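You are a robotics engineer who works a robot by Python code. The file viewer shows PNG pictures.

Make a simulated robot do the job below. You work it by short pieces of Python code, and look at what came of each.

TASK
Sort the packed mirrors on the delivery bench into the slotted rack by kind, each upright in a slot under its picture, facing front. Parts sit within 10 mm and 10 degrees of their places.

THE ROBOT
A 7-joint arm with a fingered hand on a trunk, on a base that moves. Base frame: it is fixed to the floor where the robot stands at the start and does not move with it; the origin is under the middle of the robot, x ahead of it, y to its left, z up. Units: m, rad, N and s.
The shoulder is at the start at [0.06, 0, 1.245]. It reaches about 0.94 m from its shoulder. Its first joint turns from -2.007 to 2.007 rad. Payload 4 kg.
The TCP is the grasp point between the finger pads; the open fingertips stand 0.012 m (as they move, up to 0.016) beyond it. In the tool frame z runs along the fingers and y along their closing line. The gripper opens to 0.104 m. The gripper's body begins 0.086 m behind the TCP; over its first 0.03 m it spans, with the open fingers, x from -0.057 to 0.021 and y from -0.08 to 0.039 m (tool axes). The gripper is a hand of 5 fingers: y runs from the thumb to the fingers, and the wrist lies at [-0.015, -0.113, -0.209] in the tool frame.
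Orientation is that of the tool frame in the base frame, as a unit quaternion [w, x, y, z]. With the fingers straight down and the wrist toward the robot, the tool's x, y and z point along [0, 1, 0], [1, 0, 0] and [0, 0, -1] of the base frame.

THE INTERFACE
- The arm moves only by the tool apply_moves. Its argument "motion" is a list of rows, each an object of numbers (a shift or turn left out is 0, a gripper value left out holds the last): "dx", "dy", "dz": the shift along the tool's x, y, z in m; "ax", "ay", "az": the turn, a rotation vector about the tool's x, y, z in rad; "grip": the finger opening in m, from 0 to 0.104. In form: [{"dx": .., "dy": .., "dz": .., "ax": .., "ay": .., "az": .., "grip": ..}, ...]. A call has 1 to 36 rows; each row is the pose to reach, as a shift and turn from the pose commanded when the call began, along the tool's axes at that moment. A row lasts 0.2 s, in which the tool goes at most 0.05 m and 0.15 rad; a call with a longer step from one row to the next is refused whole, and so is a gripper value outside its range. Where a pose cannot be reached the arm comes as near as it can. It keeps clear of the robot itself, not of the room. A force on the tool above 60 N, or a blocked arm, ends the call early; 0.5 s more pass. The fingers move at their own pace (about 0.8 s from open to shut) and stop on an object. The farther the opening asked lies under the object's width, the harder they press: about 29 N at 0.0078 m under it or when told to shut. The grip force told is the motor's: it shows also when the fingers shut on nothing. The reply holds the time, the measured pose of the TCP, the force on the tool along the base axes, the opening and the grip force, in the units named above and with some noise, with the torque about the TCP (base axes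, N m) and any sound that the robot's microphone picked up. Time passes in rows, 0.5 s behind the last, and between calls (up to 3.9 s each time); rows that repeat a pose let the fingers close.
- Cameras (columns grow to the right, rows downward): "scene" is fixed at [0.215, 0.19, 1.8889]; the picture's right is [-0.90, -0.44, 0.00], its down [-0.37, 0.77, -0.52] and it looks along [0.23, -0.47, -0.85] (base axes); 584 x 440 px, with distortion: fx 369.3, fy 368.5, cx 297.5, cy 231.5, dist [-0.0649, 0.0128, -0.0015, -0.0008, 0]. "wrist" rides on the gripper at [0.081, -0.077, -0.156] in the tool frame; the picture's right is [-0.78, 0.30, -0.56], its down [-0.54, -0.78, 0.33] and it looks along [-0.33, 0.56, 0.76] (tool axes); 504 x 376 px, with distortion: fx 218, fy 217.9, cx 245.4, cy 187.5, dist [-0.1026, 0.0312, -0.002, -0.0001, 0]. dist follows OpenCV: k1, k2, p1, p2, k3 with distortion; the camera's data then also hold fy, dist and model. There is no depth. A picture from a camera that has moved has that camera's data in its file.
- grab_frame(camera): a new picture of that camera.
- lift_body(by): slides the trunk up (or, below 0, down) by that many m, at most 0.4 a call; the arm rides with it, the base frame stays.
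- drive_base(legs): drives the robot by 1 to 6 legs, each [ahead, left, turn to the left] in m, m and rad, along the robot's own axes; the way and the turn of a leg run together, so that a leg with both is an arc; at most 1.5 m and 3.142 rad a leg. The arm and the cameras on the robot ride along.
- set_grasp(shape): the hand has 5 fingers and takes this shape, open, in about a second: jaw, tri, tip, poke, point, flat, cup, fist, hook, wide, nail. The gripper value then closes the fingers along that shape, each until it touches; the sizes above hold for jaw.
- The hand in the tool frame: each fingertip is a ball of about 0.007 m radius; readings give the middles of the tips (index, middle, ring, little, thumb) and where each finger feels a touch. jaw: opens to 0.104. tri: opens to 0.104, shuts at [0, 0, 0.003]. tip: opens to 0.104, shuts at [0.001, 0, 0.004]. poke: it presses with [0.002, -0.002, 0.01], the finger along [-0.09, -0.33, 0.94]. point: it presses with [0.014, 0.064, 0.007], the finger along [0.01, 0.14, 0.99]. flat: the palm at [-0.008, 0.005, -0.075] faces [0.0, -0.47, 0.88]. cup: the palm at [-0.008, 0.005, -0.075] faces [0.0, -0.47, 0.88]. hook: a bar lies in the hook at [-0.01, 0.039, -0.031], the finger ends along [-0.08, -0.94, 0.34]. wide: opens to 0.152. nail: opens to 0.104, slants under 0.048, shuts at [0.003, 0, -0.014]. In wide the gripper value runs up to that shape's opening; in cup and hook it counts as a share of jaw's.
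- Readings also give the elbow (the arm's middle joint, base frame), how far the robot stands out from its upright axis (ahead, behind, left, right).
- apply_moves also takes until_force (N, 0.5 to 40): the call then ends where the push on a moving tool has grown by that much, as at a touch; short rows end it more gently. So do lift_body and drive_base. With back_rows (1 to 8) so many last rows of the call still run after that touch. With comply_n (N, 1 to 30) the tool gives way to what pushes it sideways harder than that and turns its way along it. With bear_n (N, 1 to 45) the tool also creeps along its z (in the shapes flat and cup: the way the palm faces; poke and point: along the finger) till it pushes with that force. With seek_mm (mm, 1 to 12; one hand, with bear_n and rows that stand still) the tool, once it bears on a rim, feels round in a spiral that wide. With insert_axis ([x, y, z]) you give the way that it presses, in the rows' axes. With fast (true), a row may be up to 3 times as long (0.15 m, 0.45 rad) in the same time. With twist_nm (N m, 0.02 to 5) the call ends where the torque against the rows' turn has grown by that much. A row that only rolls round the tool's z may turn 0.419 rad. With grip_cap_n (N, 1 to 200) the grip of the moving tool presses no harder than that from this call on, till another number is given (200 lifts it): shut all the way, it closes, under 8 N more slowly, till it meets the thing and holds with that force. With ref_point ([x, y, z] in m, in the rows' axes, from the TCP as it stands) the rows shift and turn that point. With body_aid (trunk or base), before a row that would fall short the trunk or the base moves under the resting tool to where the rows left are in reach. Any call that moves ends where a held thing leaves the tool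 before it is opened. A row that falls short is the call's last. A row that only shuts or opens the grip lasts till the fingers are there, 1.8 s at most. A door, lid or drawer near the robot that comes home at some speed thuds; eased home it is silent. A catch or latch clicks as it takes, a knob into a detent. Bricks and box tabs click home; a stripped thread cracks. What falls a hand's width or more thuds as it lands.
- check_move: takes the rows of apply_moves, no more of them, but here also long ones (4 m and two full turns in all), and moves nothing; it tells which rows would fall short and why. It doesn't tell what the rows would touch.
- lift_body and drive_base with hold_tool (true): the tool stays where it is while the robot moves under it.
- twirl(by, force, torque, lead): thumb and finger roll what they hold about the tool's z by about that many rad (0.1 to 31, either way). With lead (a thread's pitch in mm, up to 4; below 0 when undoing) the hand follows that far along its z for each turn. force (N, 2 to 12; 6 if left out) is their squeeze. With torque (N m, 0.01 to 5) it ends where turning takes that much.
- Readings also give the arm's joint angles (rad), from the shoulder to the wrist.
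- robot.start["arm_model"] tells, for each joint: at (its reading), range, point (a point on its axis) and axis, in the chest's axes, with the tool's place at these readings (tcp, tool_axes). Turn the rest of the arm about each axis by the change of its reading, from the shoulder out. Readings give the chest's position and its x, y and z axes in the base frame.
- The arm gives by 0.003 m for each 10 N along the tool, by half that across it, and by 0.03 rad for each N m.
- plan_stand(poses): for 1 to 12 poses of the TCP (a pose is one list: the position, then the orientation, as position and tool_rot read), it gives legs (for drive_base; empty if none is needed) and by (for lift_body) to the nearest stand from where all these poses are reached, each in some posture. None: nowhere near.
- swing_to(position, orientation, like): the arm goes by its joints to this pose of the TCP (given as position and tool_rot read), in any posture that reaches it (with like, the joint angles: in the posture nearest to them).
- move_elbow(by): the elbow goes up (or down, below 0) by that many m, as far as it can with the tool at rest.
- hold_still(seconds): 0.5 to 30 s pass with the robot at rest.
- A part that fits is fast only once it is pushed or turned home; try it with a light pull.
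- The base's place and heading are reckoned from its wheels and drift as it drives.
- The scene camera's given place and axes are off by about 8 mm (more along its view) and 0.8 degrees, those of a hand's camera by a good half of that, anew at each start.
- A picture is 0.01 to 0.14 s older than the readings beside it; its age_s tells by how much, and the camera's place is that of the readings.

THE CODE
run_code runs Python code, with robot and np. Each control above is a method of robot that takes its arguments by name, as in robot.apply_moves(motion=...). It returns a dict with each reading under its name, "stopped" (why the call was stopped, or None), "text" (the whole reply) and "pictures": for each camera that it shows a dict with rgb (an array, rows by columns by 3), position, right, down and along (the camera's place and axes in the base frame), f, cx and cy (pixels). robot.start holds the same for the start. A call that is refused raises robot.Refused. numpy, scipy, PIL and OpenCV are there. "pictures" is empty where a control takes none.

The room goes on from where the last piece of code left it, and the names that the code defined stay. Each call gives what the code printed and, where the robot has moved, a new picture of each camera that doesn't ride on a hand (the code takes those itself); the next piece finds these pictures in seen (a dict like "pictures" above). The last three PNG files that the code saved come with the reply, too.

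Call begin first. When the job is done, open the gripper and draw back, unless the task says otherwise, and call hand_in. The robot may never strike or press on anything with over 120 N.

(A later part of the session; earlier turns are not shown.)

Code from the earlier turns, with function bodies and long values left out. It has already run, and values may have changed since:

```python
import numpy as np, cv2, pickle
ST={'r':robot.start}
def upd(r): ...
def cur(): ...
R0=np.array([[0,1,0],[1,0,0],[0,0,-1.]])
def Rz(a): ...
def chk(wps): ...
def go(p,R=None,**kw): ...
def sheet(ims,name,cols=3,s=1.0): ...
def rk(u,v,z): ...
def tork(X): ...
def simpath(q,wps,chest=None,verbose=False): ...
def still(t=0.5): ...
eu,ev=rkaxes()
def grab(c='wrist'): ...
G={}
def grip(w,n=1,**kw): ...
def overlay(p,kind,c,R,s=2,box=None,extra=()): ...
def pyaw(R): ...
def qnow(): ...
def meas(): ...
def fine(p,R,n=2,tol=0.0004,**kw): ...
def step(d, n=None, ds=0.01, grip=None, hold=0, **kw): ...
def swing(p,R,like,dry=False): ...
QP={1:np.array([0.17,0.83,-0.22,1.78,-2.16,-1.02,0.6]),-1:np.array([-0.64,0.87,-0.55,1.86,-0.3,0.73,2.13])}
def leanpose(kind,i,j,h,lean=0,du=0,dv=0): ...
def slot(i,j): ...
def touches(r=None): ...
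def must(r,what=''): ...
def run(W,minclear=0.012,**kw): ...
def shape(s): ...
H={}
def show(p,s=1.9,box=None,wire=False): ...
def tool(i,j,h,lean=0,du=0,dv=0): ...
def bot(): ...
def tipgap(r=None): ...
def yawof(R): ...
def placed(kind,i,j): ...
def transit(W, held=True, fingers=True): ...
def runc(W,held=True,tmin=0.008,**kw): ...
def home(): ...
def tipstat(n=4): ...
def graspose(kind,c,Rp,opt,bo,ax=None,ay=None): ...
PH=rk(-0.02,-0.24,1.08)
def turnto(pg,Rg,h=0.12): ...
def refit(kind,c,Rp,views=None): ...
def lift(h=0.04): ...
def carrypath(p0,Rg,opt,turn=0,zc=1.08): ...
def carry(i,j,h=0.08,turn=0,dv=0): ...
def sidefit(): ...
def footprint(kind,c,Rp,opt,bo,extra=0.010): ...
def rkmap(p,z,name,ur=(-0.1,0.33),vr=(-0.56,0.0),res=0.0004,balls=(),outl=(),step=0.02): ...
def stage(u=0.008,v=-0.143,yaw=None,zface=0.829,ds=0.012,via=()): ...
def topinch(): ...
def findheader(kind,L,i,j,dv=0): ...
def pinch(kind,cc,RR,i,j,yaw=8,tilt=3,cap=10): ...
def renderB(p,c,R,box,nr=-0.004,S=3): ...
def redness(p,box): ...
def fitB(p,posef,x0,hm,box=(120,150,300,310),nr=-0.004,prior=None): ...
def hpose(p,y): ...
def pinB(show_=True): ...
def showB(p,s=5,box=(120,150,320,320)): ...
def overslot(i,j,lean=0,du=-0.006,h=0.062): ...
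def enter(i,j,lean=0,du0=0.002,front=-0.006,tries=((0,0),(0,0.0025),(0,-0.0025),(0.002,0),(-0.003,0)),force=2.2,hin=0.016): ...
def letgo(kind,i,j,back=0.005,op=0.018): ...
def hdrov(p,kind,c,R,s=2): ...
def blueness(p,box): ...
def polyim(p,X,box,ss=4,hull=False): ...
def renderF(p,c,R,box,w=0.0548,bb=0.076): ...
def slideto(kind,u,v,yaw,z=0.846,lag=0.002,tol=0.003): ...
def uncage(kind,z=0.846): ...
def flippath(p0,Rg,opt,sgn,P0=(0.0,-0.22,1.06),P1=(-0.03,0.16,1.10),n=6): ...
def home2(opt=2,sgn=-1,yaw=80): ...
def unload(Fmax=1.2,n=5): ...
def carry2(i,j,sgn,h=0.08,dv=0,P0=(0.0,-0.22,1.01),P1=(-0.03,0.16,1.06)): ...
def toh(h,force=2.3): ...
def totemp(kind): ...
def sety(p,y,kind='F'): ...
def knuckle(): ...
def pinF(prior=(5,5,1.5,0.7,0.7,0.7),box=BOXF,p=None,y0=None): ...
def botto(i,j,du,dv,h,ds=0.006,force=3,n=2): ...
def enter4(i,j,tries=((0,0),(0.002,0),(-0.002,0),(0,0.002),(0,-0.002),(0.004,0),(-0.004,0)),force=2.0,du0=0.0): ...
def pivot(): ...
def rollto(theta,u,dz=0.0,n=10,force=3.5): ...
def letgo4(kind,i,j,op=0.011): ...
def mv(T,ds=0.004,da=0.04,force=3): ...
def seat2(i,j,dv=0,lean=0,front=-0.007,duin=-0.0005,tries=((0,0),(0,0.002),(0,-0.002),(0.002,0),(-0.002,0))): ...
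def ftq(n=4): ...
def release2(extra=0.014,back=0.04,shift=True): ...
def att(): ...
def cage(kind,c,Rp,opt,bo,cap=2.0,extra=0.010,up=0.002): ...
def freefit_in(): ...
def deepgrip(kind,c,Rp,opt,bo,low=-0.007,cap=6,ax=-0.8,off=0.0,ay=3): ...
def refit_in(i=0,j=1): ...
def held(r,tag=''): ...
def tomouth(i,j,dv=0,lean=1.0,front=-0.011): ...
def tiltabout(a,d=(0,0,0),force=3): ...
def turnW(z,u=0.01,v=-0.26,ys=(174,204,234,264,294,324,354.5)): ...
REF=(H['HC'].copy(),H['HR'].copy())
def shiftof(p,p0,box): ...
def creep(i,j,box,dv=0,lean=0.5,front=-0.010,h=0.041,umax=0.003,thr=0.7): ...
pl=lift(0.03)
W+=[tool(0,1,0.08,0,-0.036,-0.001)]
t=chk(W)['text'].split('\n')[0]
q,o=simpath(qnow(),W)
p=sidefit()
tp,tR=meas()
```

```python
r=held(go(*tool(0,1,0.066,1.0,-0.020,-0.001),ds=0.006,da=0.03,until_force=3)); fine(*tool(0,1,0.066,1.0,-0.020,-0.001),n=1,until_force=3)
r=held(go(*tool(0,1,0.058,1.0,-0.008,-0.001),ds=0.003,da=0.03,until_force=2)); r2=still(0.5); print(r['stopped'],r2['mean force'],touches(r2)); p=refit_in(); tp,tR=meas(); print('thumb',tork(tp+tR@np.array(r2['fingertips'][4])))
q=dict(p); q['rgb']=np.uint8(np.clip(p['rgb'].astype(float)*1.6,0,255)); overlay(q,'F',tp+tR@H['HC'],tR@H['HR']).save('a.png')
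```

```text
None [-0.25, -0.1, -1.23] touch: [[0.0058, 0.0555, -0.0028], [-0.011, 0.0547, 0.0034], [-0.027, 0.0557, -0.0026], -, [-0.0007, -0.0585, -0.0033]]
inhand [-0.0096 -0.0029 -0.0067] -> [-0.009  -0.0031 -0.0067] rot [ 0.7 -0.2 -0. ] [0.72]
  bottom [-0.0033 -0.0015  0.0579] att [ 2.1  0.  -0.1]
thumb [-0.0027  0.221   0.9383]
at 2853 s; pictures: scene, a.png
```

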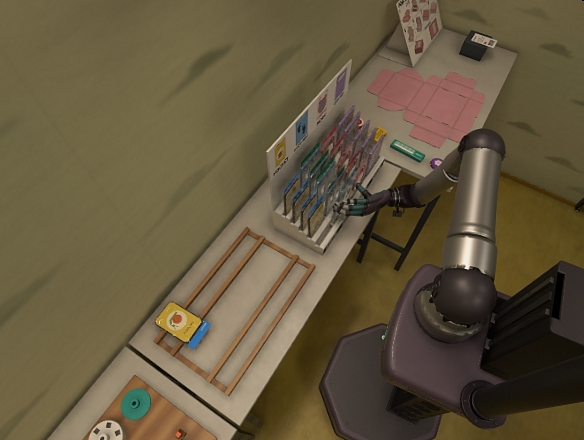

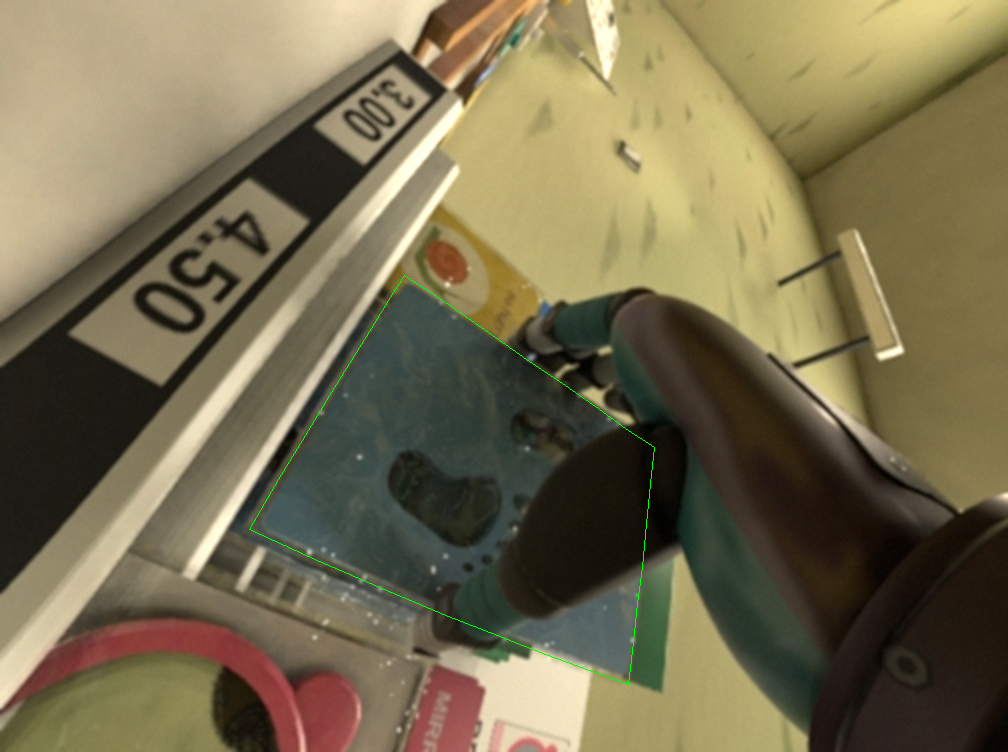

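```python
h=seat2(0,1,dv=-0.0005,lean=0.8,front=-0.007,duin=0.0005,tries=((0,0),(0,0.002),(0.002,0.001),(-0.002,0.001))); p=grab(); tp,tR=meas(); q=dict(p); q['rgb']=np.uint8(np.clip(p['rgb'].astype(float)*1.6,0,255)); overlay(q,'F',tp+tR@H['HC'],tR@H['HR']).save('a.png'); print(h,att(),bot()-slot(0,1))
```

```text
try 0 0 [ 0.0014 -0.0008  0.0372] -> [0.0003 0.0015 0.0196] free [-1.1, -1.2, -0.9]
seat [ 0.0002  0.0016 -0.0003] stopped [-1.45, -0.71, 0.34] touch: [[0.0067, 0.0551, -0.0012], [-0.01, 0.0565, 0.0024], [-0.0268, 0.0556, -0.0013], -, [0.0, -0.0572, -0.0035]]
-0.000337313933339467 [ 0.8 -0.1  0.1] [ 0.0004  0.0015 -0.0001]
at 2864 s; pictures: scene, a.png
```

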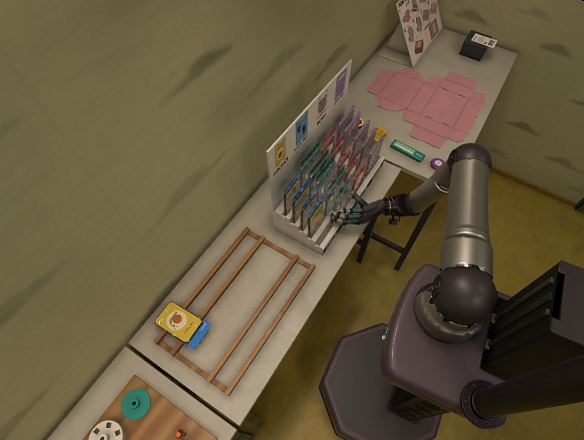

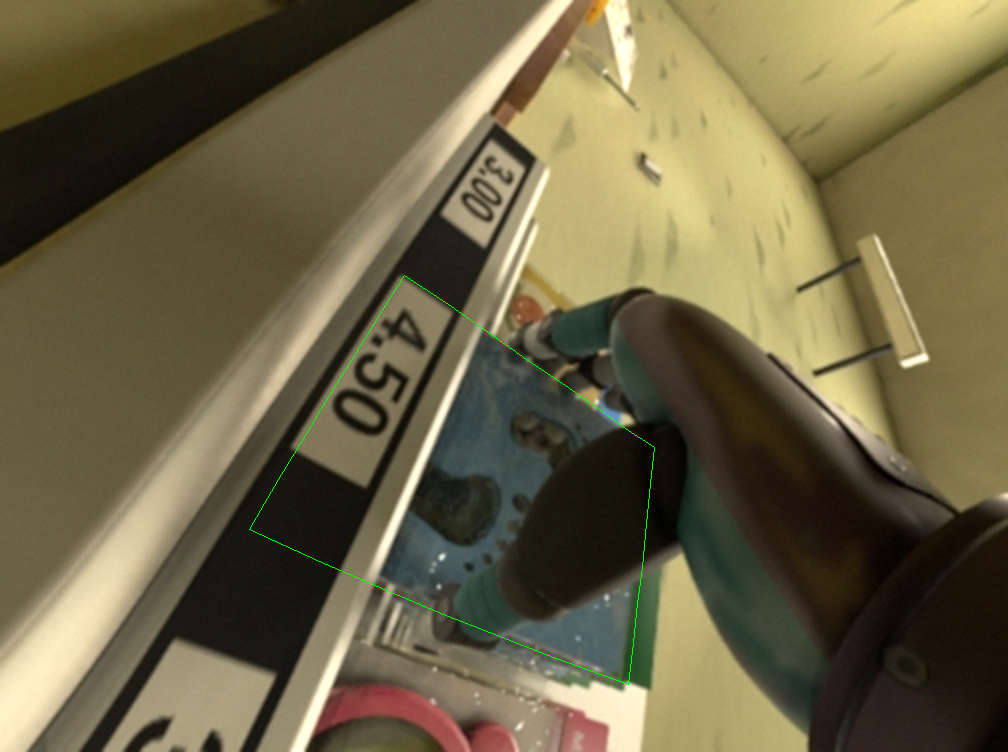

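```python
step(-eu*0.001,n=1); r=still(0.5); print(r['mean force'])
r=grip(0.118); r=still(0.7); tp,tR=meas(); print('open',round(tipgap(),4),r['mean force'],touches(r),[tork(tp+tR@np.array(t)).round(4) for t in np.array(r['fingertips'])[[0,4]]])
p1=grab()
must(step(-eu*0.02,ds=0.003,until_force=3),'back'); r=still(0.5); print(r['mean force'],touches(r)); must(step(-eu*0.025+[0,0,0.01],ds=0.01,until_force=4),'back'); still(0.5); p2=grab(); placed('F',0,1)
def br(p,g=1.5):
    q=dict(p); q['rgb']=np.uint8(np.clip(p['rgb'].astype(float)*g,0,255)); return q
sheet([hdrov(br(q),'F',*leanpose('F',0,1,0,0,0,0.0015)) for q in (p1,p2)],'a.png',cols=2,s=0.9)
```

```text
[-1.31, -0.66, 1.29]
open 0.1206 [0.08, 1.75, 0.23] touch: [-, -, -, -, [0.002, -0.076, -0.0007]] [array([-0.0013,  0.0937,  0.8762]), array([-0.003 ,  0.228 ,  0.8834])]
[-0.23, -0.07, 0.11] no touch
at 2872 s; pictures: scene, a.png
```

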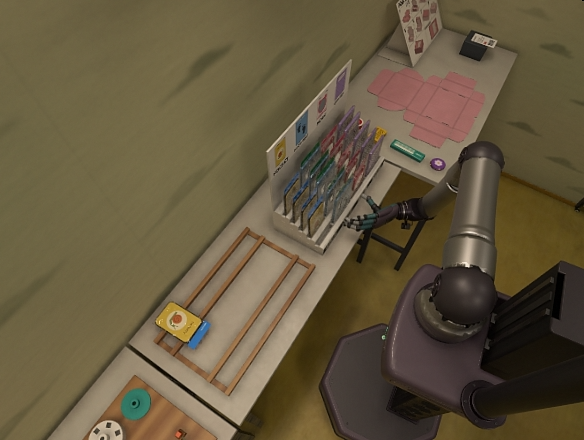

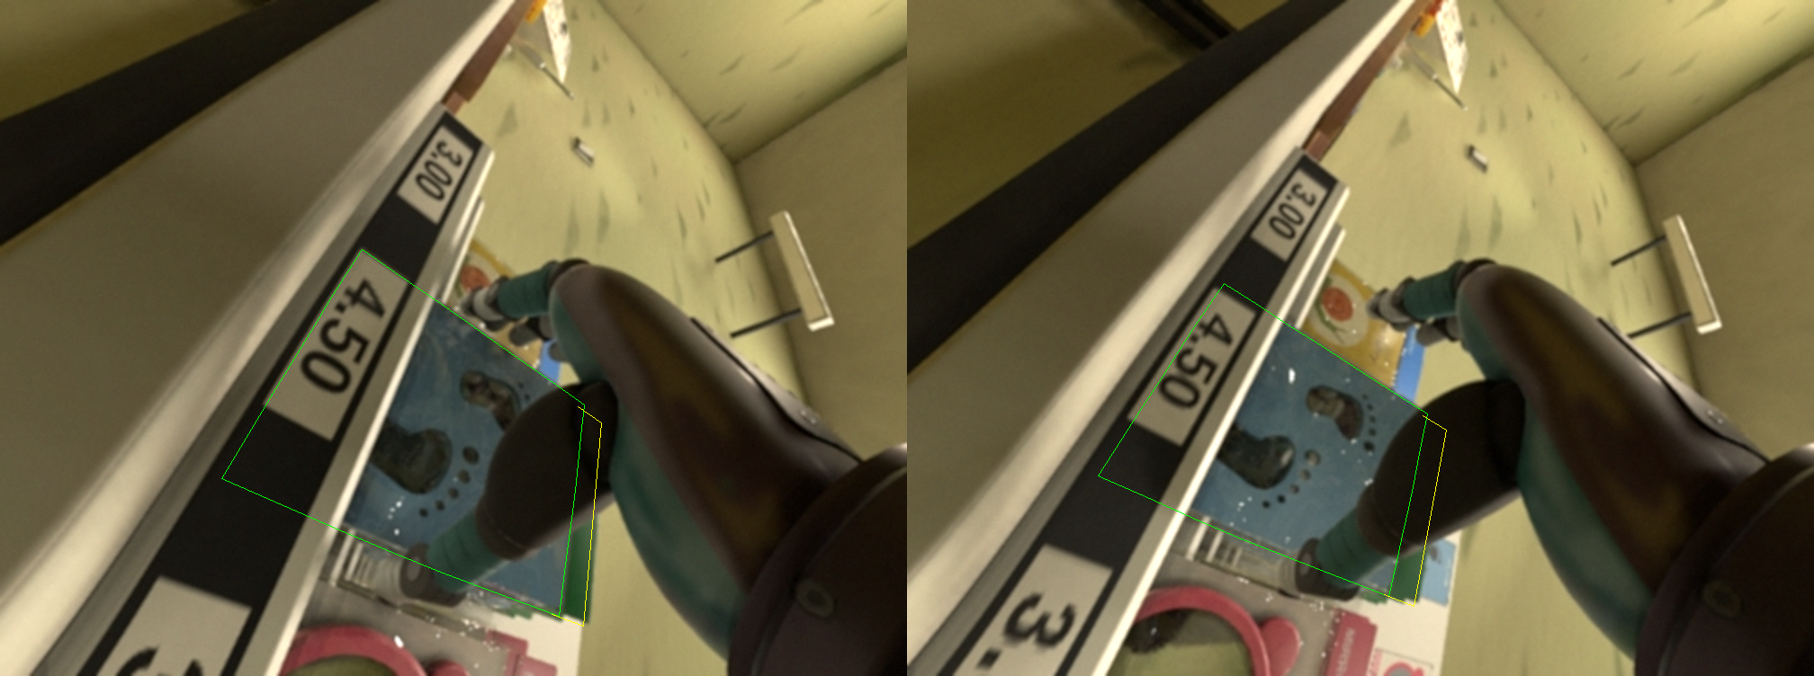

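```python
tp,tR=cur(); run([(np.r_[tp[:2],1.07],tR)]); home(); shape('tri')
c,Rp=G['Y5']; print(tork(c),pyaw(Rp))
for ay in (None,3,6,8):
    pg,Rg=graspose('Y',c,Rp,1,0.0,ay=ay); print(ay,tork(pg),yawof(Rg),Rg[:,2])
pg,Rg=graspose('Y',c,Rp,1,0.0,ay=6); q=swing(PH,Rz(yawof(Rg))@R0,QP[-1],dry=True); simpath(q,[(pg+[0,0,0.12],Rg),(pg,Rg)],verbose=True)
```

```text
home q [ 0.232  0.386  0.11   2.08  -2.204 -0.752  1.066]
[ 0.2239 -0.4352  0.829 ] 176.72022427172203
None [ 0.2239 -0.4352  0.829 ] -93.27977572827798 [ 0.  0. -1.]
3 [ 0.2239 -0.4352  0.829 ] -93.27977572827798 [ 0.0523 -0.003  -0.9986]
6 [ 0.2239 -0.4352  0.829 ] -93.27977572827798 [ 0.1044 -0.006  -0.9945]
8 [ 0.2239 -0.4352  0.829 ] -93.27977572827798 [ 0.1389 -0.008  -0.9903]
swing q [-0.91  0.57 -0.58  1.88 -0.32  1.07  2.19] 0.0001 ((0.185, 'board', 2), np.float64(1.075), np.float64(0.105))
  q [-0.53  1.65 -0.44  0.07 -0.15  1.69  2.17] m 0.04 e 0.006 jump 0.39 (0.02, 'wall', 0) elb [-0.11 -0.35  1.21]
  q [-0.53  1.82 -0.44  0.07 -0.14  1.51  2.27] m 0.04 e 0.024 jump 0.05 (0.023, 'wall', 0) elb [-0.12 -0.34  1.15]
at 2881 s; pictures: scene
```

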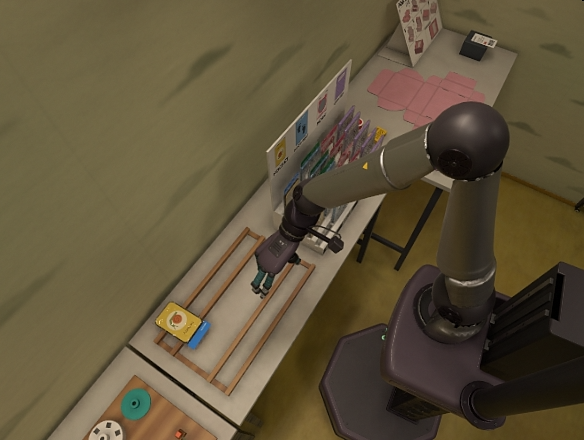

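```python
c,Rp=G['Y5']; pg,Rg=graspose('Y',c,Rp,2,0.006); print(tork(pg),yawof(Rg)); simpath(qnow(),[(pg+[0,0,0.12],Rg),(pg-[0,0,0.008],Rg)],verbose=True); grip(0.1)
turnto(pg,Rg); still(); p=grab(); c,Rp=refit('Y',c,Rp,[p]); G['Y5']=(c,Rp); print(tork(c),pyaw(Rp))
rkmap(p,0.8205,'a.png',ur=(0.08,0.34),vr=(-0.56,-0.28),res=0.0003,outl=[('Y',c,Rp)],balls=footprint('Y',c,Rp,2,0.006)); overlay(p,'Y',c,Rp).save('b.png')
```

```text
[ 0.2179 -0.4349  0.829 ] 86.72022427172203
  q [-0.16  1.34  0.05  0.7  -2.46 -1.05  1.47] m 0.41 e 0.000 jump 0.20 (0.042, 'wall', 18) elb [-0.06 -0.23  1.32]
  q [-0.17  1.66  0.06  0.43 -2.45 -1.01  1.43] m 0.39 e 0.000 jump 0.09 (0.042, 'wall', 18) elb [-0.05 -0.23  1.2 ]
q [-0.182  1.332 -0.007  0.719 -2.396 -1.056  1.443]
refit [-0.0014  0.0006 -0.0002] 177.1 [0.76]
[ 0.2224 -0.4356  0.829 ] 177.06004570171854
at 2885 s; pictures: scene, a.png, b.png
```

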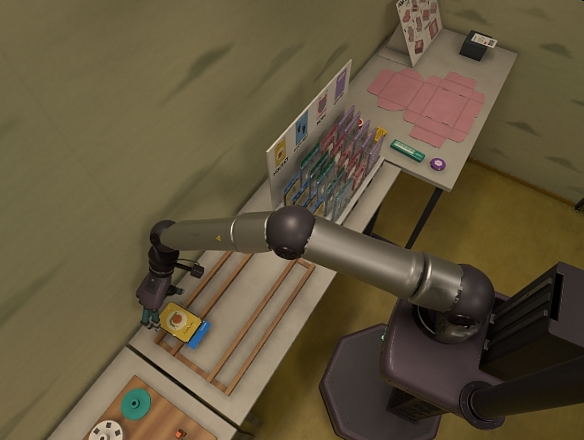

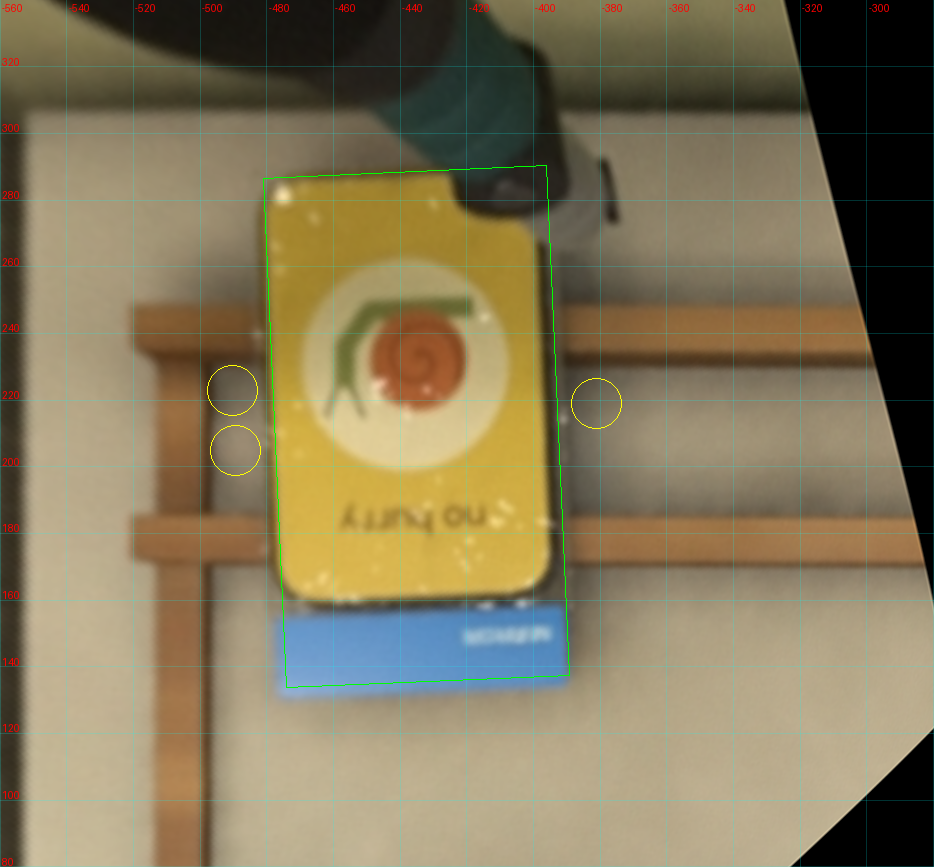

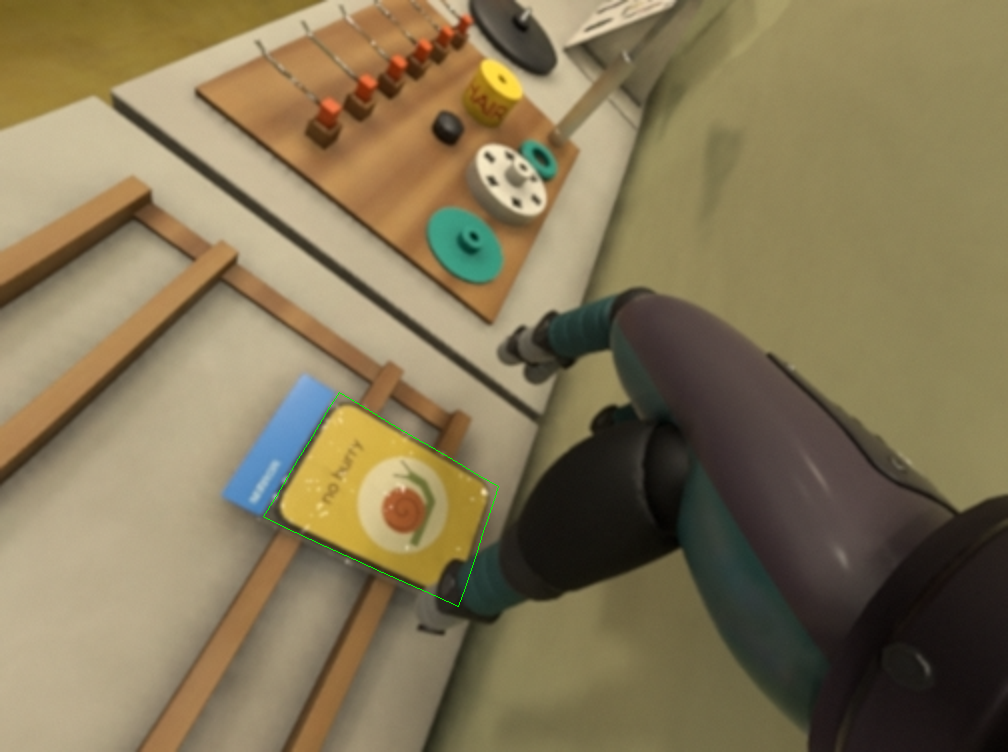

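```python
c,Rp=G['Y5']; deepgrip('Y',c,Rp,2,0.005,low=-0.0065,cap=6,ax=-0.5); print(qnow())
```

```text
q [-0.18  1.37  0.    0.69 -2.39 -1.05  1.42] m 0.47 e 0.000 jump 0.04 (0.041, 'wall', 18) elb [-0.06 -0.24  1.3 ]
  q [-0.18  1.63  0.01  0.47 -2.38 -1.02  1.4 ] m 0.43 e 0.000 jump 0.08 (0.041, 'wall', 18) elb [-0.05 -0.24  1.21]
gap 0.098
down: h -0.0055 free no touch [0.2, 0.8, -0.4]
h -0.0069
closed h -0.0070 6.2 [0.28, -0.05, 0.14] None
  tips: i ctr 4.2 touch 2.2 (dy -5.7); m ctr 4.3 touch 3.7 (dy -4.7); t ctr 3.2 touch 1.0 (dy 6.3) F [ 0.1  0.  -0.5] gap 0.0834
  tips: i ctr 4.2 touch 2.0 (dy -5.8); m ctr 4.3 touch 4.1 (dy -4.8); t ctr 3.2 touch 1.4 (dy 6.1) F [ 0.1 -0.  -0.7] gap 0.0834
  tips: i ctr 4.2 touch 2.0 (dy -5.7); m ctr 4.3 touch 3.6 (dy -5.2); t ctr 3.2 touch 1.1 (dy 6.1) F [ 0.   0.2 -0.7] gap 0.0834
inhand [-0.0025  0.     -0.0069] -> [-0.0053 -0.     -0.0054] rot [0.6 0.2 0.1] [0.69]
[-0.176  1.63   0.01   0.478 -2.384 -1.004  1.389]
at 2907 s; pictures: scene, a.png
```

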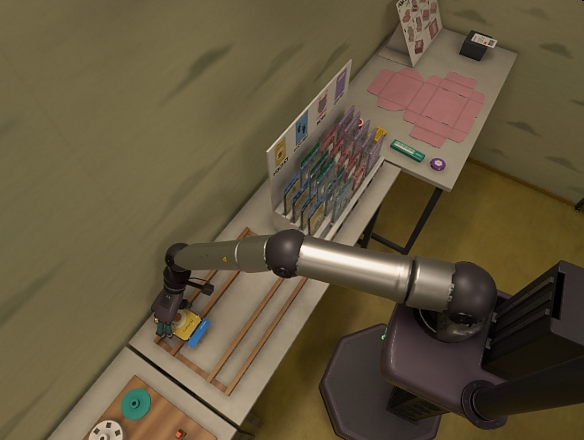

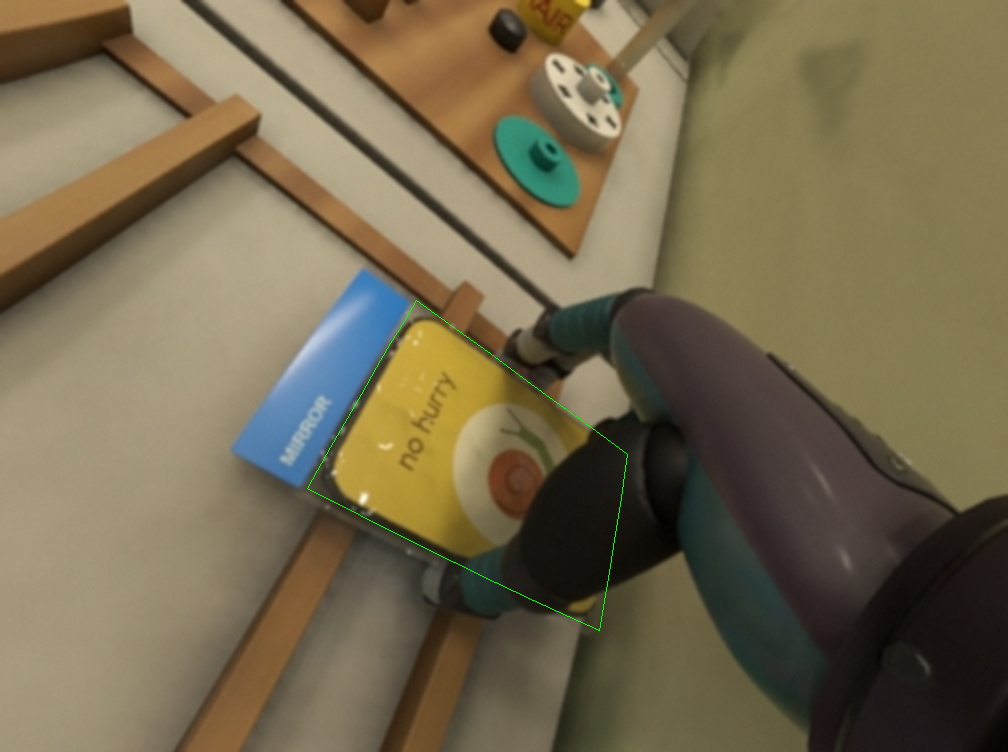

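```python
must(step([0,0,0.004],ds=0.003)); c,Rp=stage(u=0.014,v=-0.26,yaw=174.5); G['S']=(c,Rp); print(tork(c),pyaw(Rp))
must(step([0,0,0.08],ds=0.02)); pg,Rg=graspose('Y',c,Rp,1,0.0); turnto(pg,Rg); still(); p=grab(); c,Rp=refit('Y',c,Rp,[p]); G['S']=(c,Rp); print(tork(c),pyaw(Rp))
rkmap(p,0.8205,'a.png',ur=(-0.1,0.14),vr=(-0.42,-0.14),res=0.0003,outl=[('Y',c,Rp)],balls=footprint('Y',c,Rp,1,0.0))
```

```text
set down at face z 0.8266 False touch: [[0.0088, 0.0437, 0.0028], [-0.0087, 0.0429, 0.004], -, -, [-0.0001, -0.0426, 0.001]]
refit [ 0.0002  0.0007 -0.0001] 174.8 [0.72]
[ 0.0141 -0.2607  0.829 ] 174.78658482792324
swing q [-0.89  0.61 -0.57  1.87 -0.3   1.06  2.21] 0.0 ((0.182, 'board', 2), np.float64(1.067), np.float64(0.101))
swing q [-0.89  0.61 -0.57  1.87 -0.3   1.06  2.21] 0.0 ((0.182, 'board', 2), np.float64(1.067), np.float64(0.101))
t 2931.8 pos [0.4245, -0.1124, 1.0806] F [-0.4, 0.6, 0.7] w 0.0963 gf 0.1 q [-0.892, 0.602, -0.567, 1.874, -0.304, 1.063, 2.22] stop None
q [-0.796  0.984 -0.473  1.698 -0.192  0.885  2.26 ]
refit [ 0.001   0.0004 -0.0003] 174.8 [0.71]
[ 0.0151 -0.2613  0.829 ] 174.80840781351904
at 2934 s; pictures: scene, a.png
```

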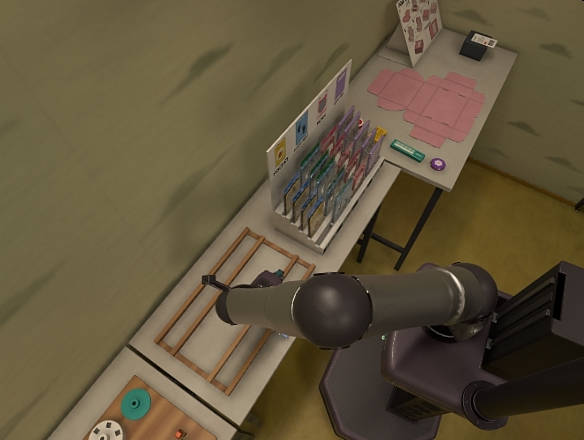

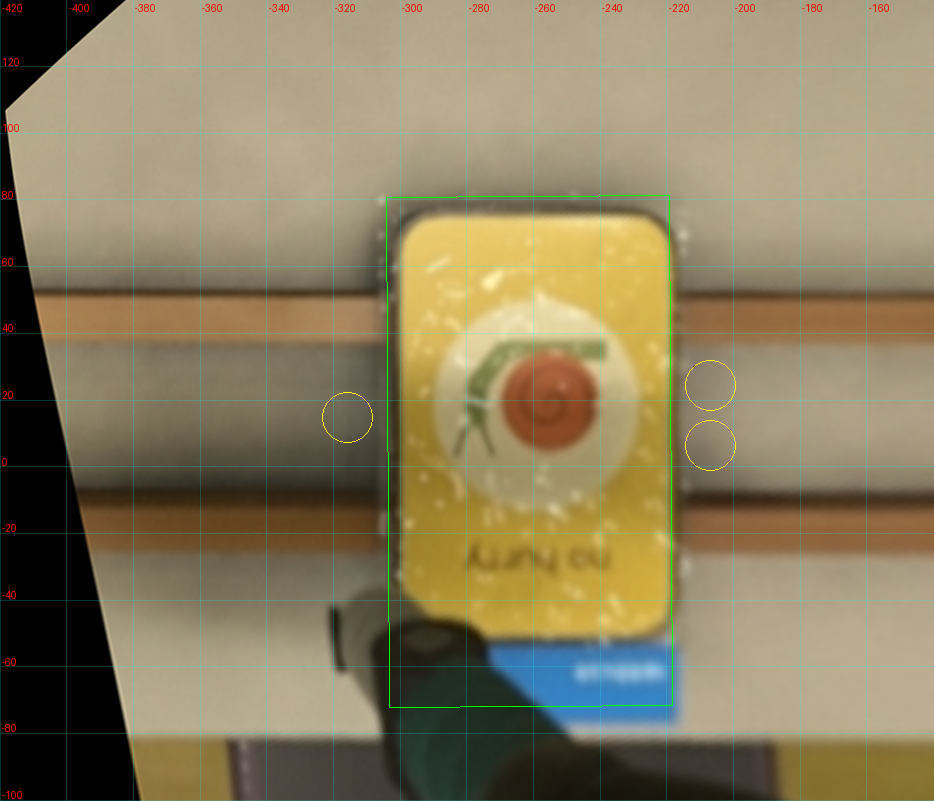

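```python
c,Rp=G['S']; deepgrip('Y',c,Rp,1,0.001,low=-0.0058,cap=6,ax=-0.5); pl=lift(0.015); HC,HR=H['HC'],H['HR']; z=0.856
r=runc(turnW(z,u=0.014,ys=(204,234,264)),ds=0.015,da=0.07); still(); p=refit_in(); tipstat(2); print(qnow())
tp,tR=meas(); overlay(p,'Y',tp+tR@H['HC'],tR@H['HR']).save('a.png')
```

```text
q [-0.8   1.03 -0.47  1.69 -0.19  0.85  2.28] m 0.72 e 0.000 jump 0.05 (0.187, 'table', 2) elb [-0.2  -0.38  1.42]
  q [-0.76  1.29 -0.42  1.56 -0.15  0.75  2.35] m 0.65 e 0.000 jump 0.06 (0.087, 'table', 2) elb [-0.17 -0.4   1.34]
gap 0.0976
down: h -0.0038 free no touch [0.2, -0.1, 0.5]
h -0.0061
closed h -0.0061 6.4 [0.17, -0.15, -0.1] None
  tips: i ctr 4.4 touch 1.8 (dy -4.9); m ctr 4.5 touch 3.8 (dy -4.8); t ctr 2.8 touch 3.0 (dy 4.8) F [-0.   0.2  0.1] gap 0.0815
  tips: i ctr 4.4 touch 2.2 (dy -4.8); m ctr 4.5 touch 3.7 (dy -6.0); t ctr 2.8 touch 2.7 (dy 4.6) F [ 0.1 -0.2 -0.1] gap 0.0818
  tips: i ctr 4.4 touch 2.1 (dy -4.6); m ctr 4.5 touch 3.8 (dy -6.0); t ctr 2.8 touch 2.9 (dy 5.3) F [-0.1 -0.3 -0.8] gap 0.0823
inhand [ 0.0014  0.     -0.0061] -> [ 0.0018  0.0009 -0.0042] rot [ 0.8 -0.1 -0.4] [0.7]
inhand [ 0.0018  0.0009 -0.0042] -> [ 0.001   0.0008 -0.0033] rot [-1.3  0.3  0.1] [0.7]
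touch: [[0.0087, 0.0424, 0.0015], [-0.0084, 0.0427, 0.0044], -, -, [-0.0005, -0.0428, 0.0003]] [-0.1, -0.3, -1.5]
inhand [ 0.001   0.0008 -0.0033] -> [ 0.0007  0.0006 -0.003 ] rot [ 0.4 -0.1  0.5] [0.73]
  bottom [ 0.0137 -0.4891  0.038 ] att [-69.1 -70.  -69. ]
  tips: i ctr 4.3 touch 2.2 (dy -5.7); m ctr 4.3 touch 3.6 (dy -5.3); t ctr 3.1 touch 0.9 (dy 7.0) F [-0.4 -0.4 -0.1] gap 0.0838
[-1.22   1.621 -0.963  2.066 -0.48  -0.744  1.826]
at 2961 s; pictures: scene, a.png
```

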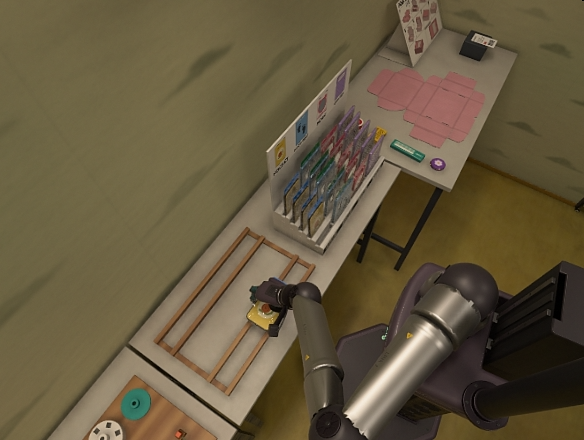

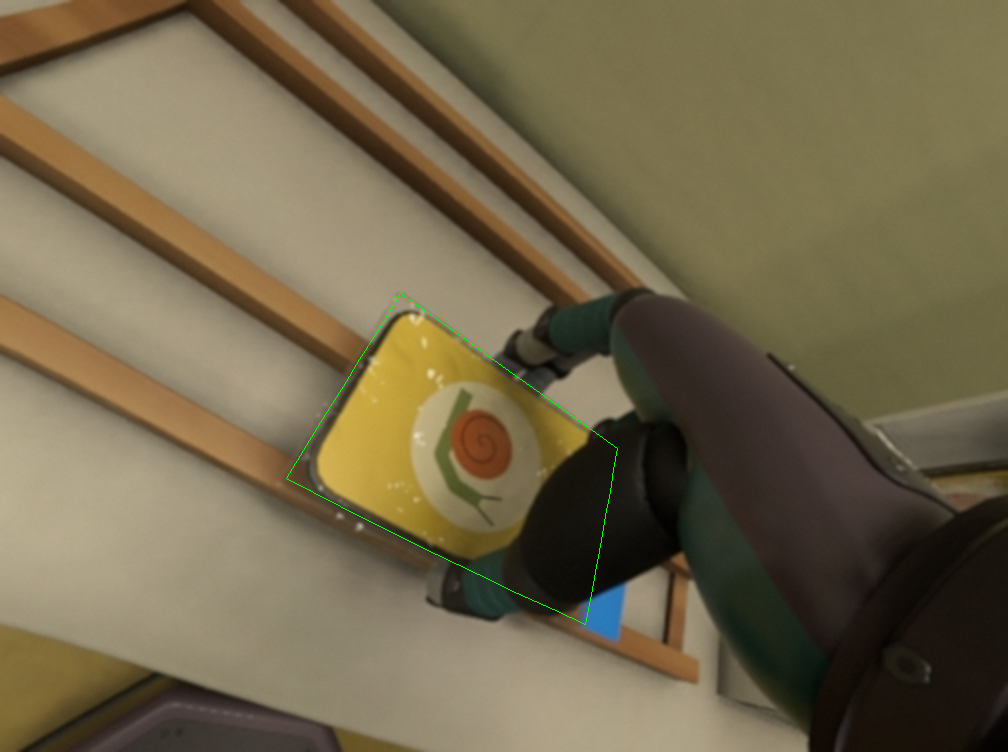

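```python
H['HC']=np.array([0.001,0.0005,-0.0055]); HC,HR=H['HC'],H['HR']
r=runc(turnW(z,u=0.012,ys=(294,320)),ds=0.015,da=0.07); r=upd(robot.move_elbow(by=0.12)); print(r['stopped'],qnow()); held(r)
r=runc(turnW(z,u=0.011,ys=(354.5,)),ds=0.015,da=0.07); r=upd(robot.move_elbow(by=0.12)); print(r['stopped'],qnow()); held(r); tipstat(2)
c,Rp=stage(u=0.011,v=-0.26); G['S']=(c,Rp); print(tork(c),pyaw(Rp)); r=upd(robot.move_elbow(by=0.07)); print(qnow()); p=grab()
rkmap(p,0.8205,'a.png',ur=(-0.1,0.14),vr=(-0.42,-0.14),res=0.0003,outl=[('Y',c,Rp)],balls=footprint('Y',c,Rp,1,0.0))
```

```text
None [-0.768  1.524 -0.906  1.932 -0.771 -1.339  0.796]
None [-0.398  1.272 -0.595  1.728 -1.452 -1.169  0.382]
  tips: i ctr 4.3 touch 2.8 (dy -5.1); m ctr 4.4 touch 4.0 (dy -4.8); t ctr 3.8 touch 1.2 (dy 5.1) F [ 0.4  0.2 -0.8] gap 0.0821
set down at face z 0.8291 True touch: [[0.0098, 0.0427, 0.0034], [-0.009, 0.0424, 0.0035], -, -, [-0.0001, -0.0432, 0.0007]]
refit [-0.0007 -0.0012 -0.0003] -6.1 [0.74]
[ 0.0104 -0.2587  0.829 ] -6.104467672792628
[ 0.023  1.11  -0.087  1.742 -1.841 -0.773  0.424]
at 2980 s; pictures: scene, a.png
```

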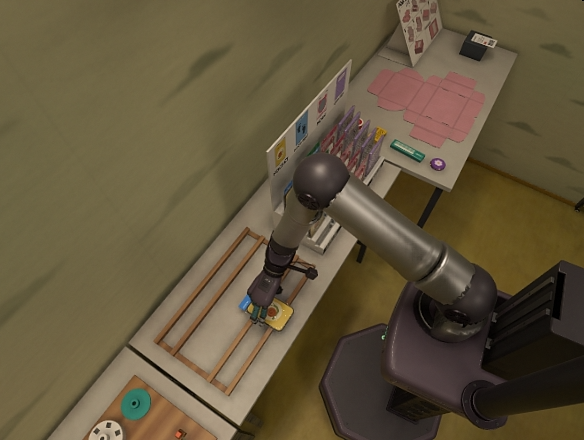

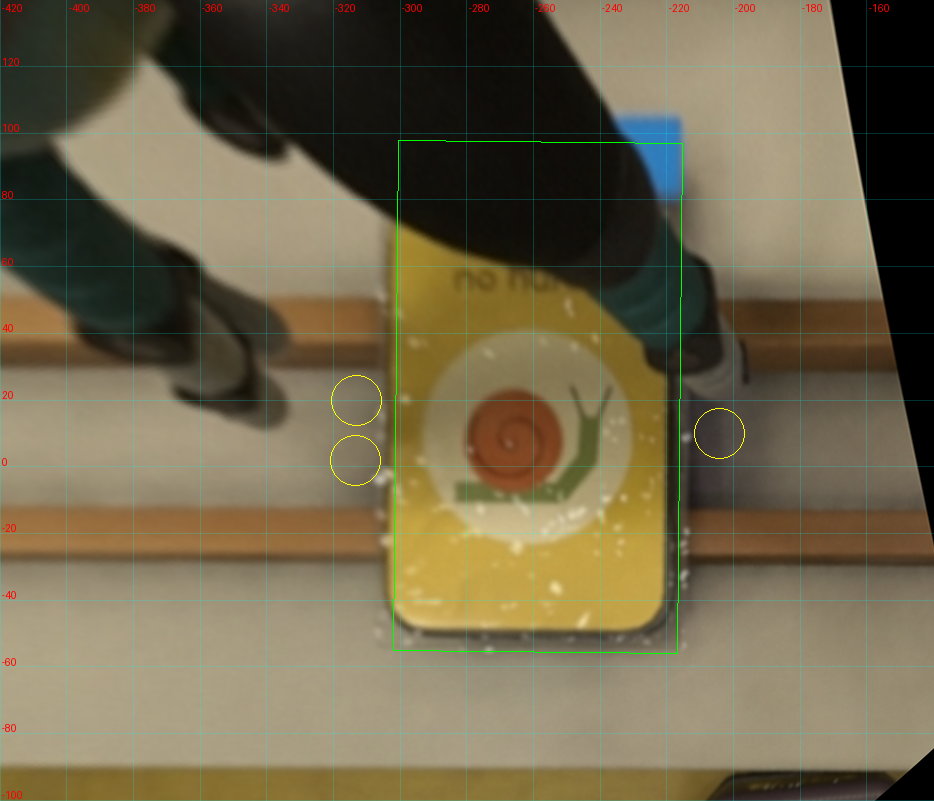

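```python
c,Rp=G['S']; deepgrip('Y',c,Rp,1,0.003,low=-0.006,cap=6,ax=-0.5); print('kinematic HC',H['HC0'],'fit',H['HC'])
H['HC']=np.array([0.5*(H['HC0'][0]+H['HC'][0]),H['HC'][1],0.7*H['HC0'][2]+0.3*H['HC'][2]]); REF=(H['HC'].copy(),H['HR'].copy()); pl=grab()
tp,tR=cur(); W=carrypath(tp,tR,1,0); print([tork(w[0]) for w in W])
W=W[:-2]+[(rk(-0.035,0.16,1.09),W[-2][1]),(rk(-0.04,0.16,1.07),W[-1][1]),(rk(-0.04,0.05,1.06),W[-1][1]),tool(0,0,0.08,0,-0.036,-0.001)]
WW=W+[tool(0,0,0.06,1,-0.008,-0.001),tool(0,0,0.0,1,0,-0.001)]
print(transit(W)); print(chk(WW)['text'].split('\n')[0]); q,o=simpath(qnow(),WW,verbose=True)
```

```text
q [-0.02  0.92 -0.14  1.82 -1.93 -0.83  0.57] m 0.83 e 0.000 jump 0.06 (0.125, 'p30', 18) elb [-0.11 -0.17  1.46]
  q [ 0.03  1.19 -0.07  1.69 -1.81 -0.75  0.39] m 0.86 e 0.000 jump 0.07 (0.087, 'table', 2) elb [-0.06 -0.16  1.37]
gap 0.0972
down: h -0.0054 free no touch [-0.4, 0.0, -0.2]
h -0.0061
closed h -0.0063 6.3 [0.05, -0.04, -0.08] None
  tips: i ctr 4.4 touch 4.2 (dy -5.3); m ctr 3.9 touch 4.2 (dy -4.6); t ctr 3.4 touch 1.2 (dy 4.9) F [-0.1  0.3  0.2] gap 0.0818
  tips: i ctr 4.4 touch 4.2 (dy -5.3); m ctr 3.9 touch 4.1 (dy -4.8); t ctr 2.7 touch 0.9 (dy 6.2) F [-0.5 -0.2 -1.2] gap 0.0831
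  tips: i ctr 4.4 touch 4.0 (dy -5.3); m ctr 3.9 touch 3.9 (dy -4.6); t ctr 2.7 touch 1.2 (dy 5.9) F [-0.5  0.6 -0.9] gap 0.0831
inhand [ 0.0013  0.     -0.0063] -> [ 0.0024  0.0003 -0.0049] rot [-0.4 -0.1 -0.1] [0.75]
kinematic HC [ 0.0013  0.     -0.0063] fit [ 0.0024  0.0003 -0.0049]
[array([ 0.013 , -0.2612,  0.97  ]), array([ 0.  , -0.22,  1.04]), array([-0.02, -0.12,  1.08]), array([-0.03,  0.16,  1.08]), array([-0.02,  0.16,  1.06])]
[(0.033, 'table'), (0.165, 'table'), (0.099, 'p30'), (0.047, 'p31'), (0.027, 'p01'), (0.026, 'p01'), (0.011, 'p01')]
every row is in reach
  q [-0.04  0.81 -0.15  1.86 -1.99 -0.86  0.66] m 0.80 e 0.000 jump 0.07 (0.119, 'p20', 18) elb [-0.14 -0.18  1.49]
  q [-0.01  0.62 -0.25  1.91 -2.14 -1.    0.75] m 0.72 e 0.000 jump 0.06 (0.139, 'board', 18) elb [-0.19 -0.16  1.53]
  q [ 0.15  0.54 -0.36  1.9  -2.29 -1.19  0.67] m 0.57 e 0.000 jump 0.05 (0.133, 'board', 4) elb [-0.21 -0.13  1.55]
  q [ 0.66  0.88 -0.48  1.3  -2.44 -1.65  0.41] m 0.36 e 0.000 jump 0.09 (0.127, 'board', 3) elb [-0.16  0.    1.47]
  q [ 1.29  1.08 -0.07  1.69 -1.83 -1.73 -1.23] m 0.27 e 0.000 jump 0.11 (0.117, 'p01', 2) elb [-0.27  0.15  1.41]
  q [ 1.22  1.04 -0.02  2.01 -1.78 -1.61 -1.48] m 0.30 e 0.000 jump 0.09 (0.113, 'p01', 2) elb [-0.26  0.13  1.42]
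  q [ 1.22  1.34 -0.01  1.81 -1.77 -1.59 -1.59] m 0.41 e 0.000 jump 0.08 (0.085, 'p01', 2) elb [-0.24  0.16  1.33]
  q [ 1.19  1.41  0.03  1.72 -1.74 -1.57 -1.57] m 0.43 e 0.000 jump 0.05 (0.059, 'p01', 2) elb [-0.23  0.16  1.3 ]
  q [ 1.17  1.58  0.04  1.55 -1.73 -1.56 -1.57] m 0.44 e 0.000 jump 0.06 (0.041, 'table', 0) elb [-0.22  0.17  1.24]
at 3002 s; pictures: scene, a.png
```

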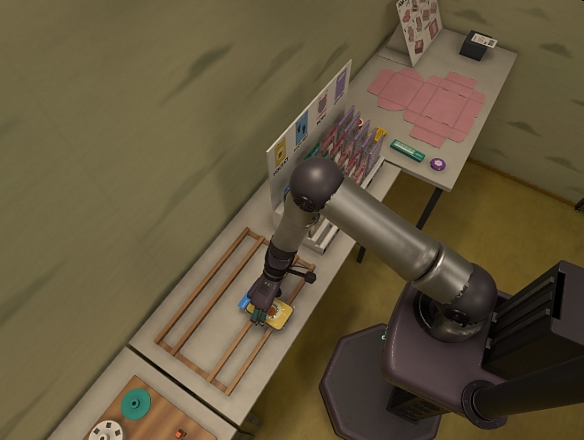

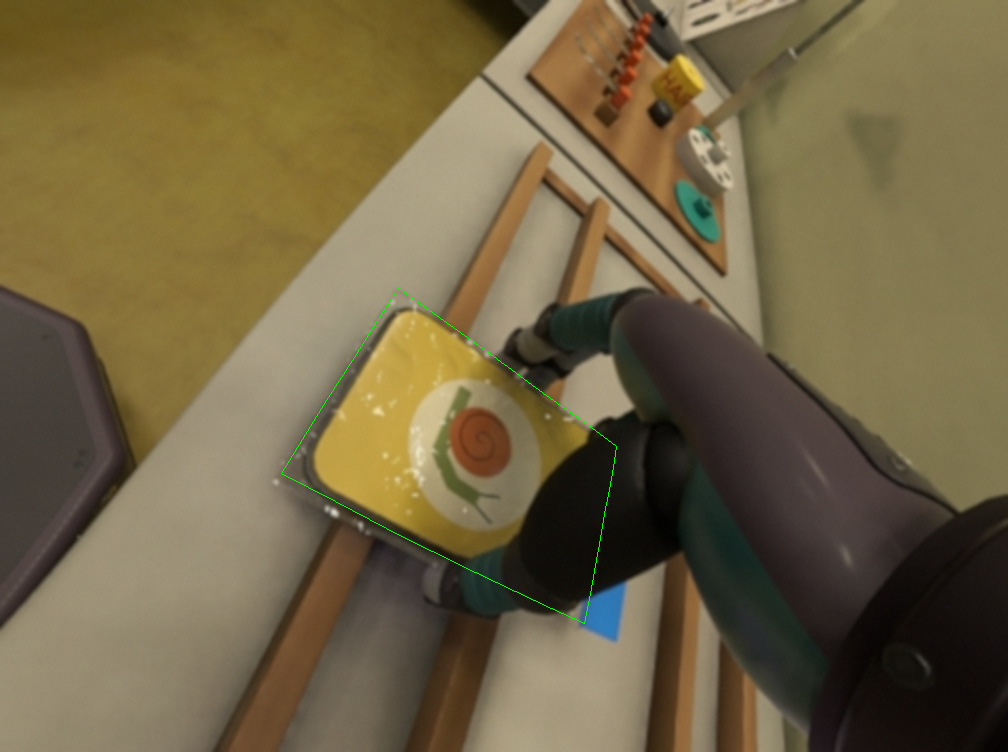

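```python
must(step([0,0,0.03],ds=0.01)); runc(W,ds=0.036,da=0.11); still(); p=grab(); tipstat(2); tp,tR=meas(); print(bot()-slot(0,0),att())
BOXY=(205,190,262,255); print(shiftof(p,pl,BOXY))
sheet([overlay(pl,'Y',pl['tp']+pl['tR']@REF[0],pl['tR']@REF[1]).crop([200,230,720,750]),overlay(br(p),'Y',tp+tR@REF[0],tR@REF[1]).crop([200,230,720,750])],'a.png',cols=2,s=1.5)
```

```text
tips: i ctr 4.4 touch 4.3 (dy -4.9); m ctr 3.5 touch 4.1 (dy -5.2); t ctr 2.7 touch 2.8 (dy 6.0) F [ 0.  -0.2 -0.6] gap 0.0832
[-0.0354 -0.0009  0.08  ] [-0.1 -0.2 -0.2]
(array([0.25, 0.  ]), 0.86)
at 3014 s; pictures: scene, a.png
```

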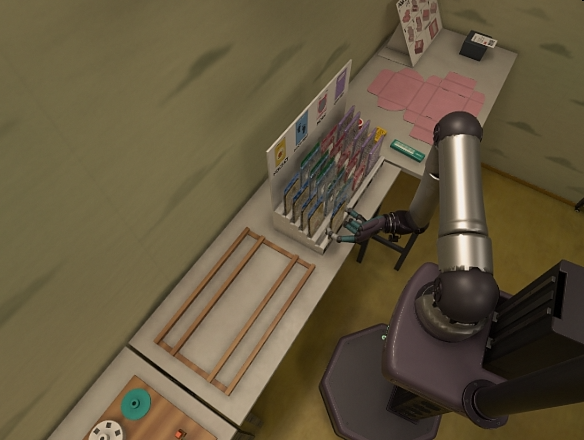

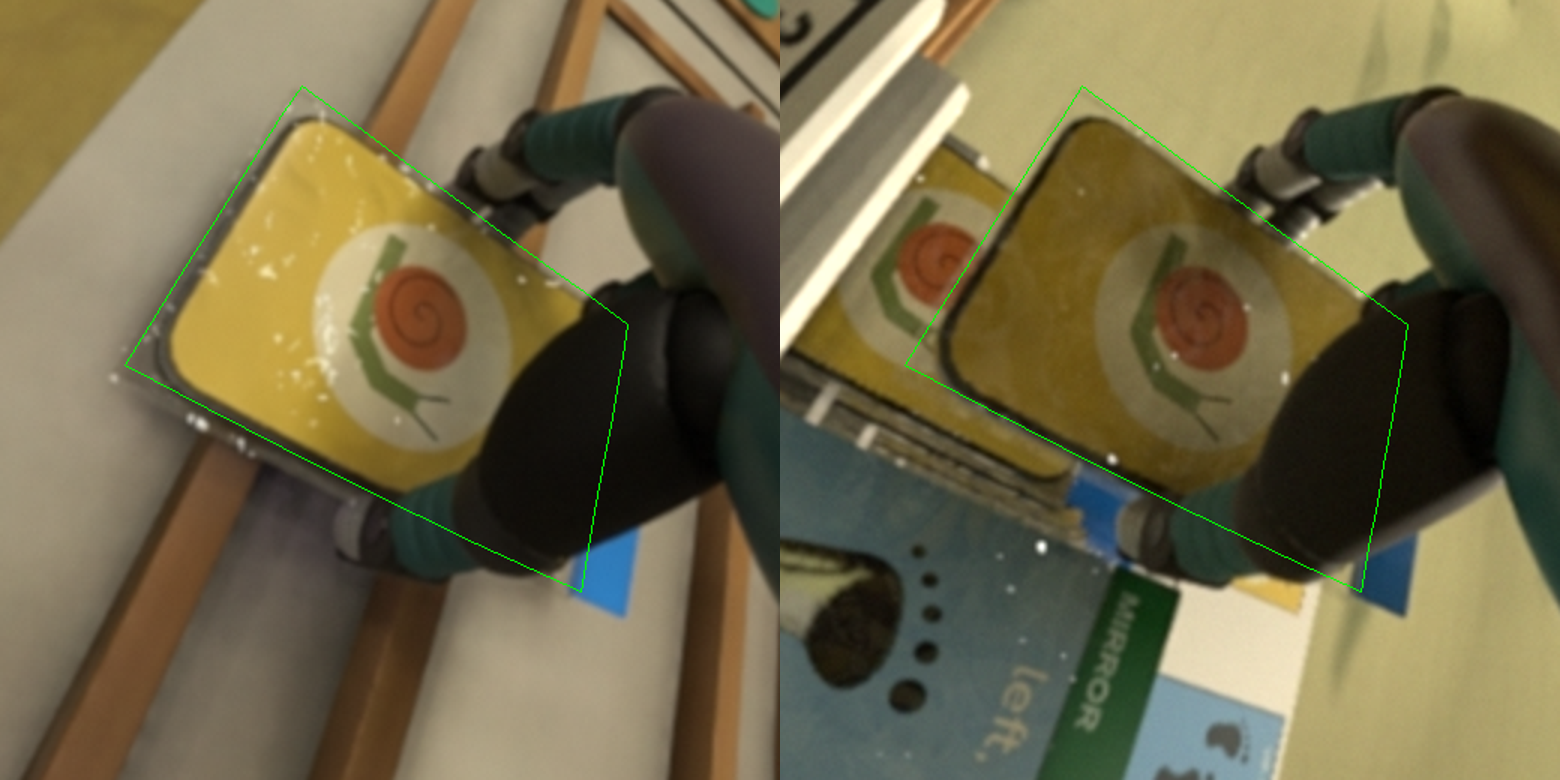

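```python
r=held(go(*tool(0,0,0.066,1.0,-0.022,-0.002),ds=0.006,da=0.03,until_force=3)); fine(*tool(0,0,0.066,1.0,-0.022,-0.002),n=1,until_force=3)
r=held(go(*tool(0,0,0.058,1.0,-0.011,-0.002),ds=0.003,da=0.03,until_force=2)); r2=still(0.5); print(r['stopped'],r2['mean force'],touches(r2)); p=grab(); tp,tR=meas(); print(bot()-slot(0,0),att(),'thumb',tork(tp+tR@np.array(r2['fingertips'][4])),shiftof(p,pl,BOXY))
show(br(p),2,wire=True).save('a.png')
```

```text
None [-0.26, -0.32, -0.45] touch: [[0.0091, 0.0433, 0.0045], [-0.009, 0.0423, 0.0041], -, -, [-0.0002, -0.0433, 0.0023]]
[-0.009  -0.0013  0.0593] [ 1.  -0.1 -0.1] thumb [-0.0055  0.098   0.9414] (array([0.25, 0.  ]), 0.86)
at 3018 s; pictures: scene, a.png
```

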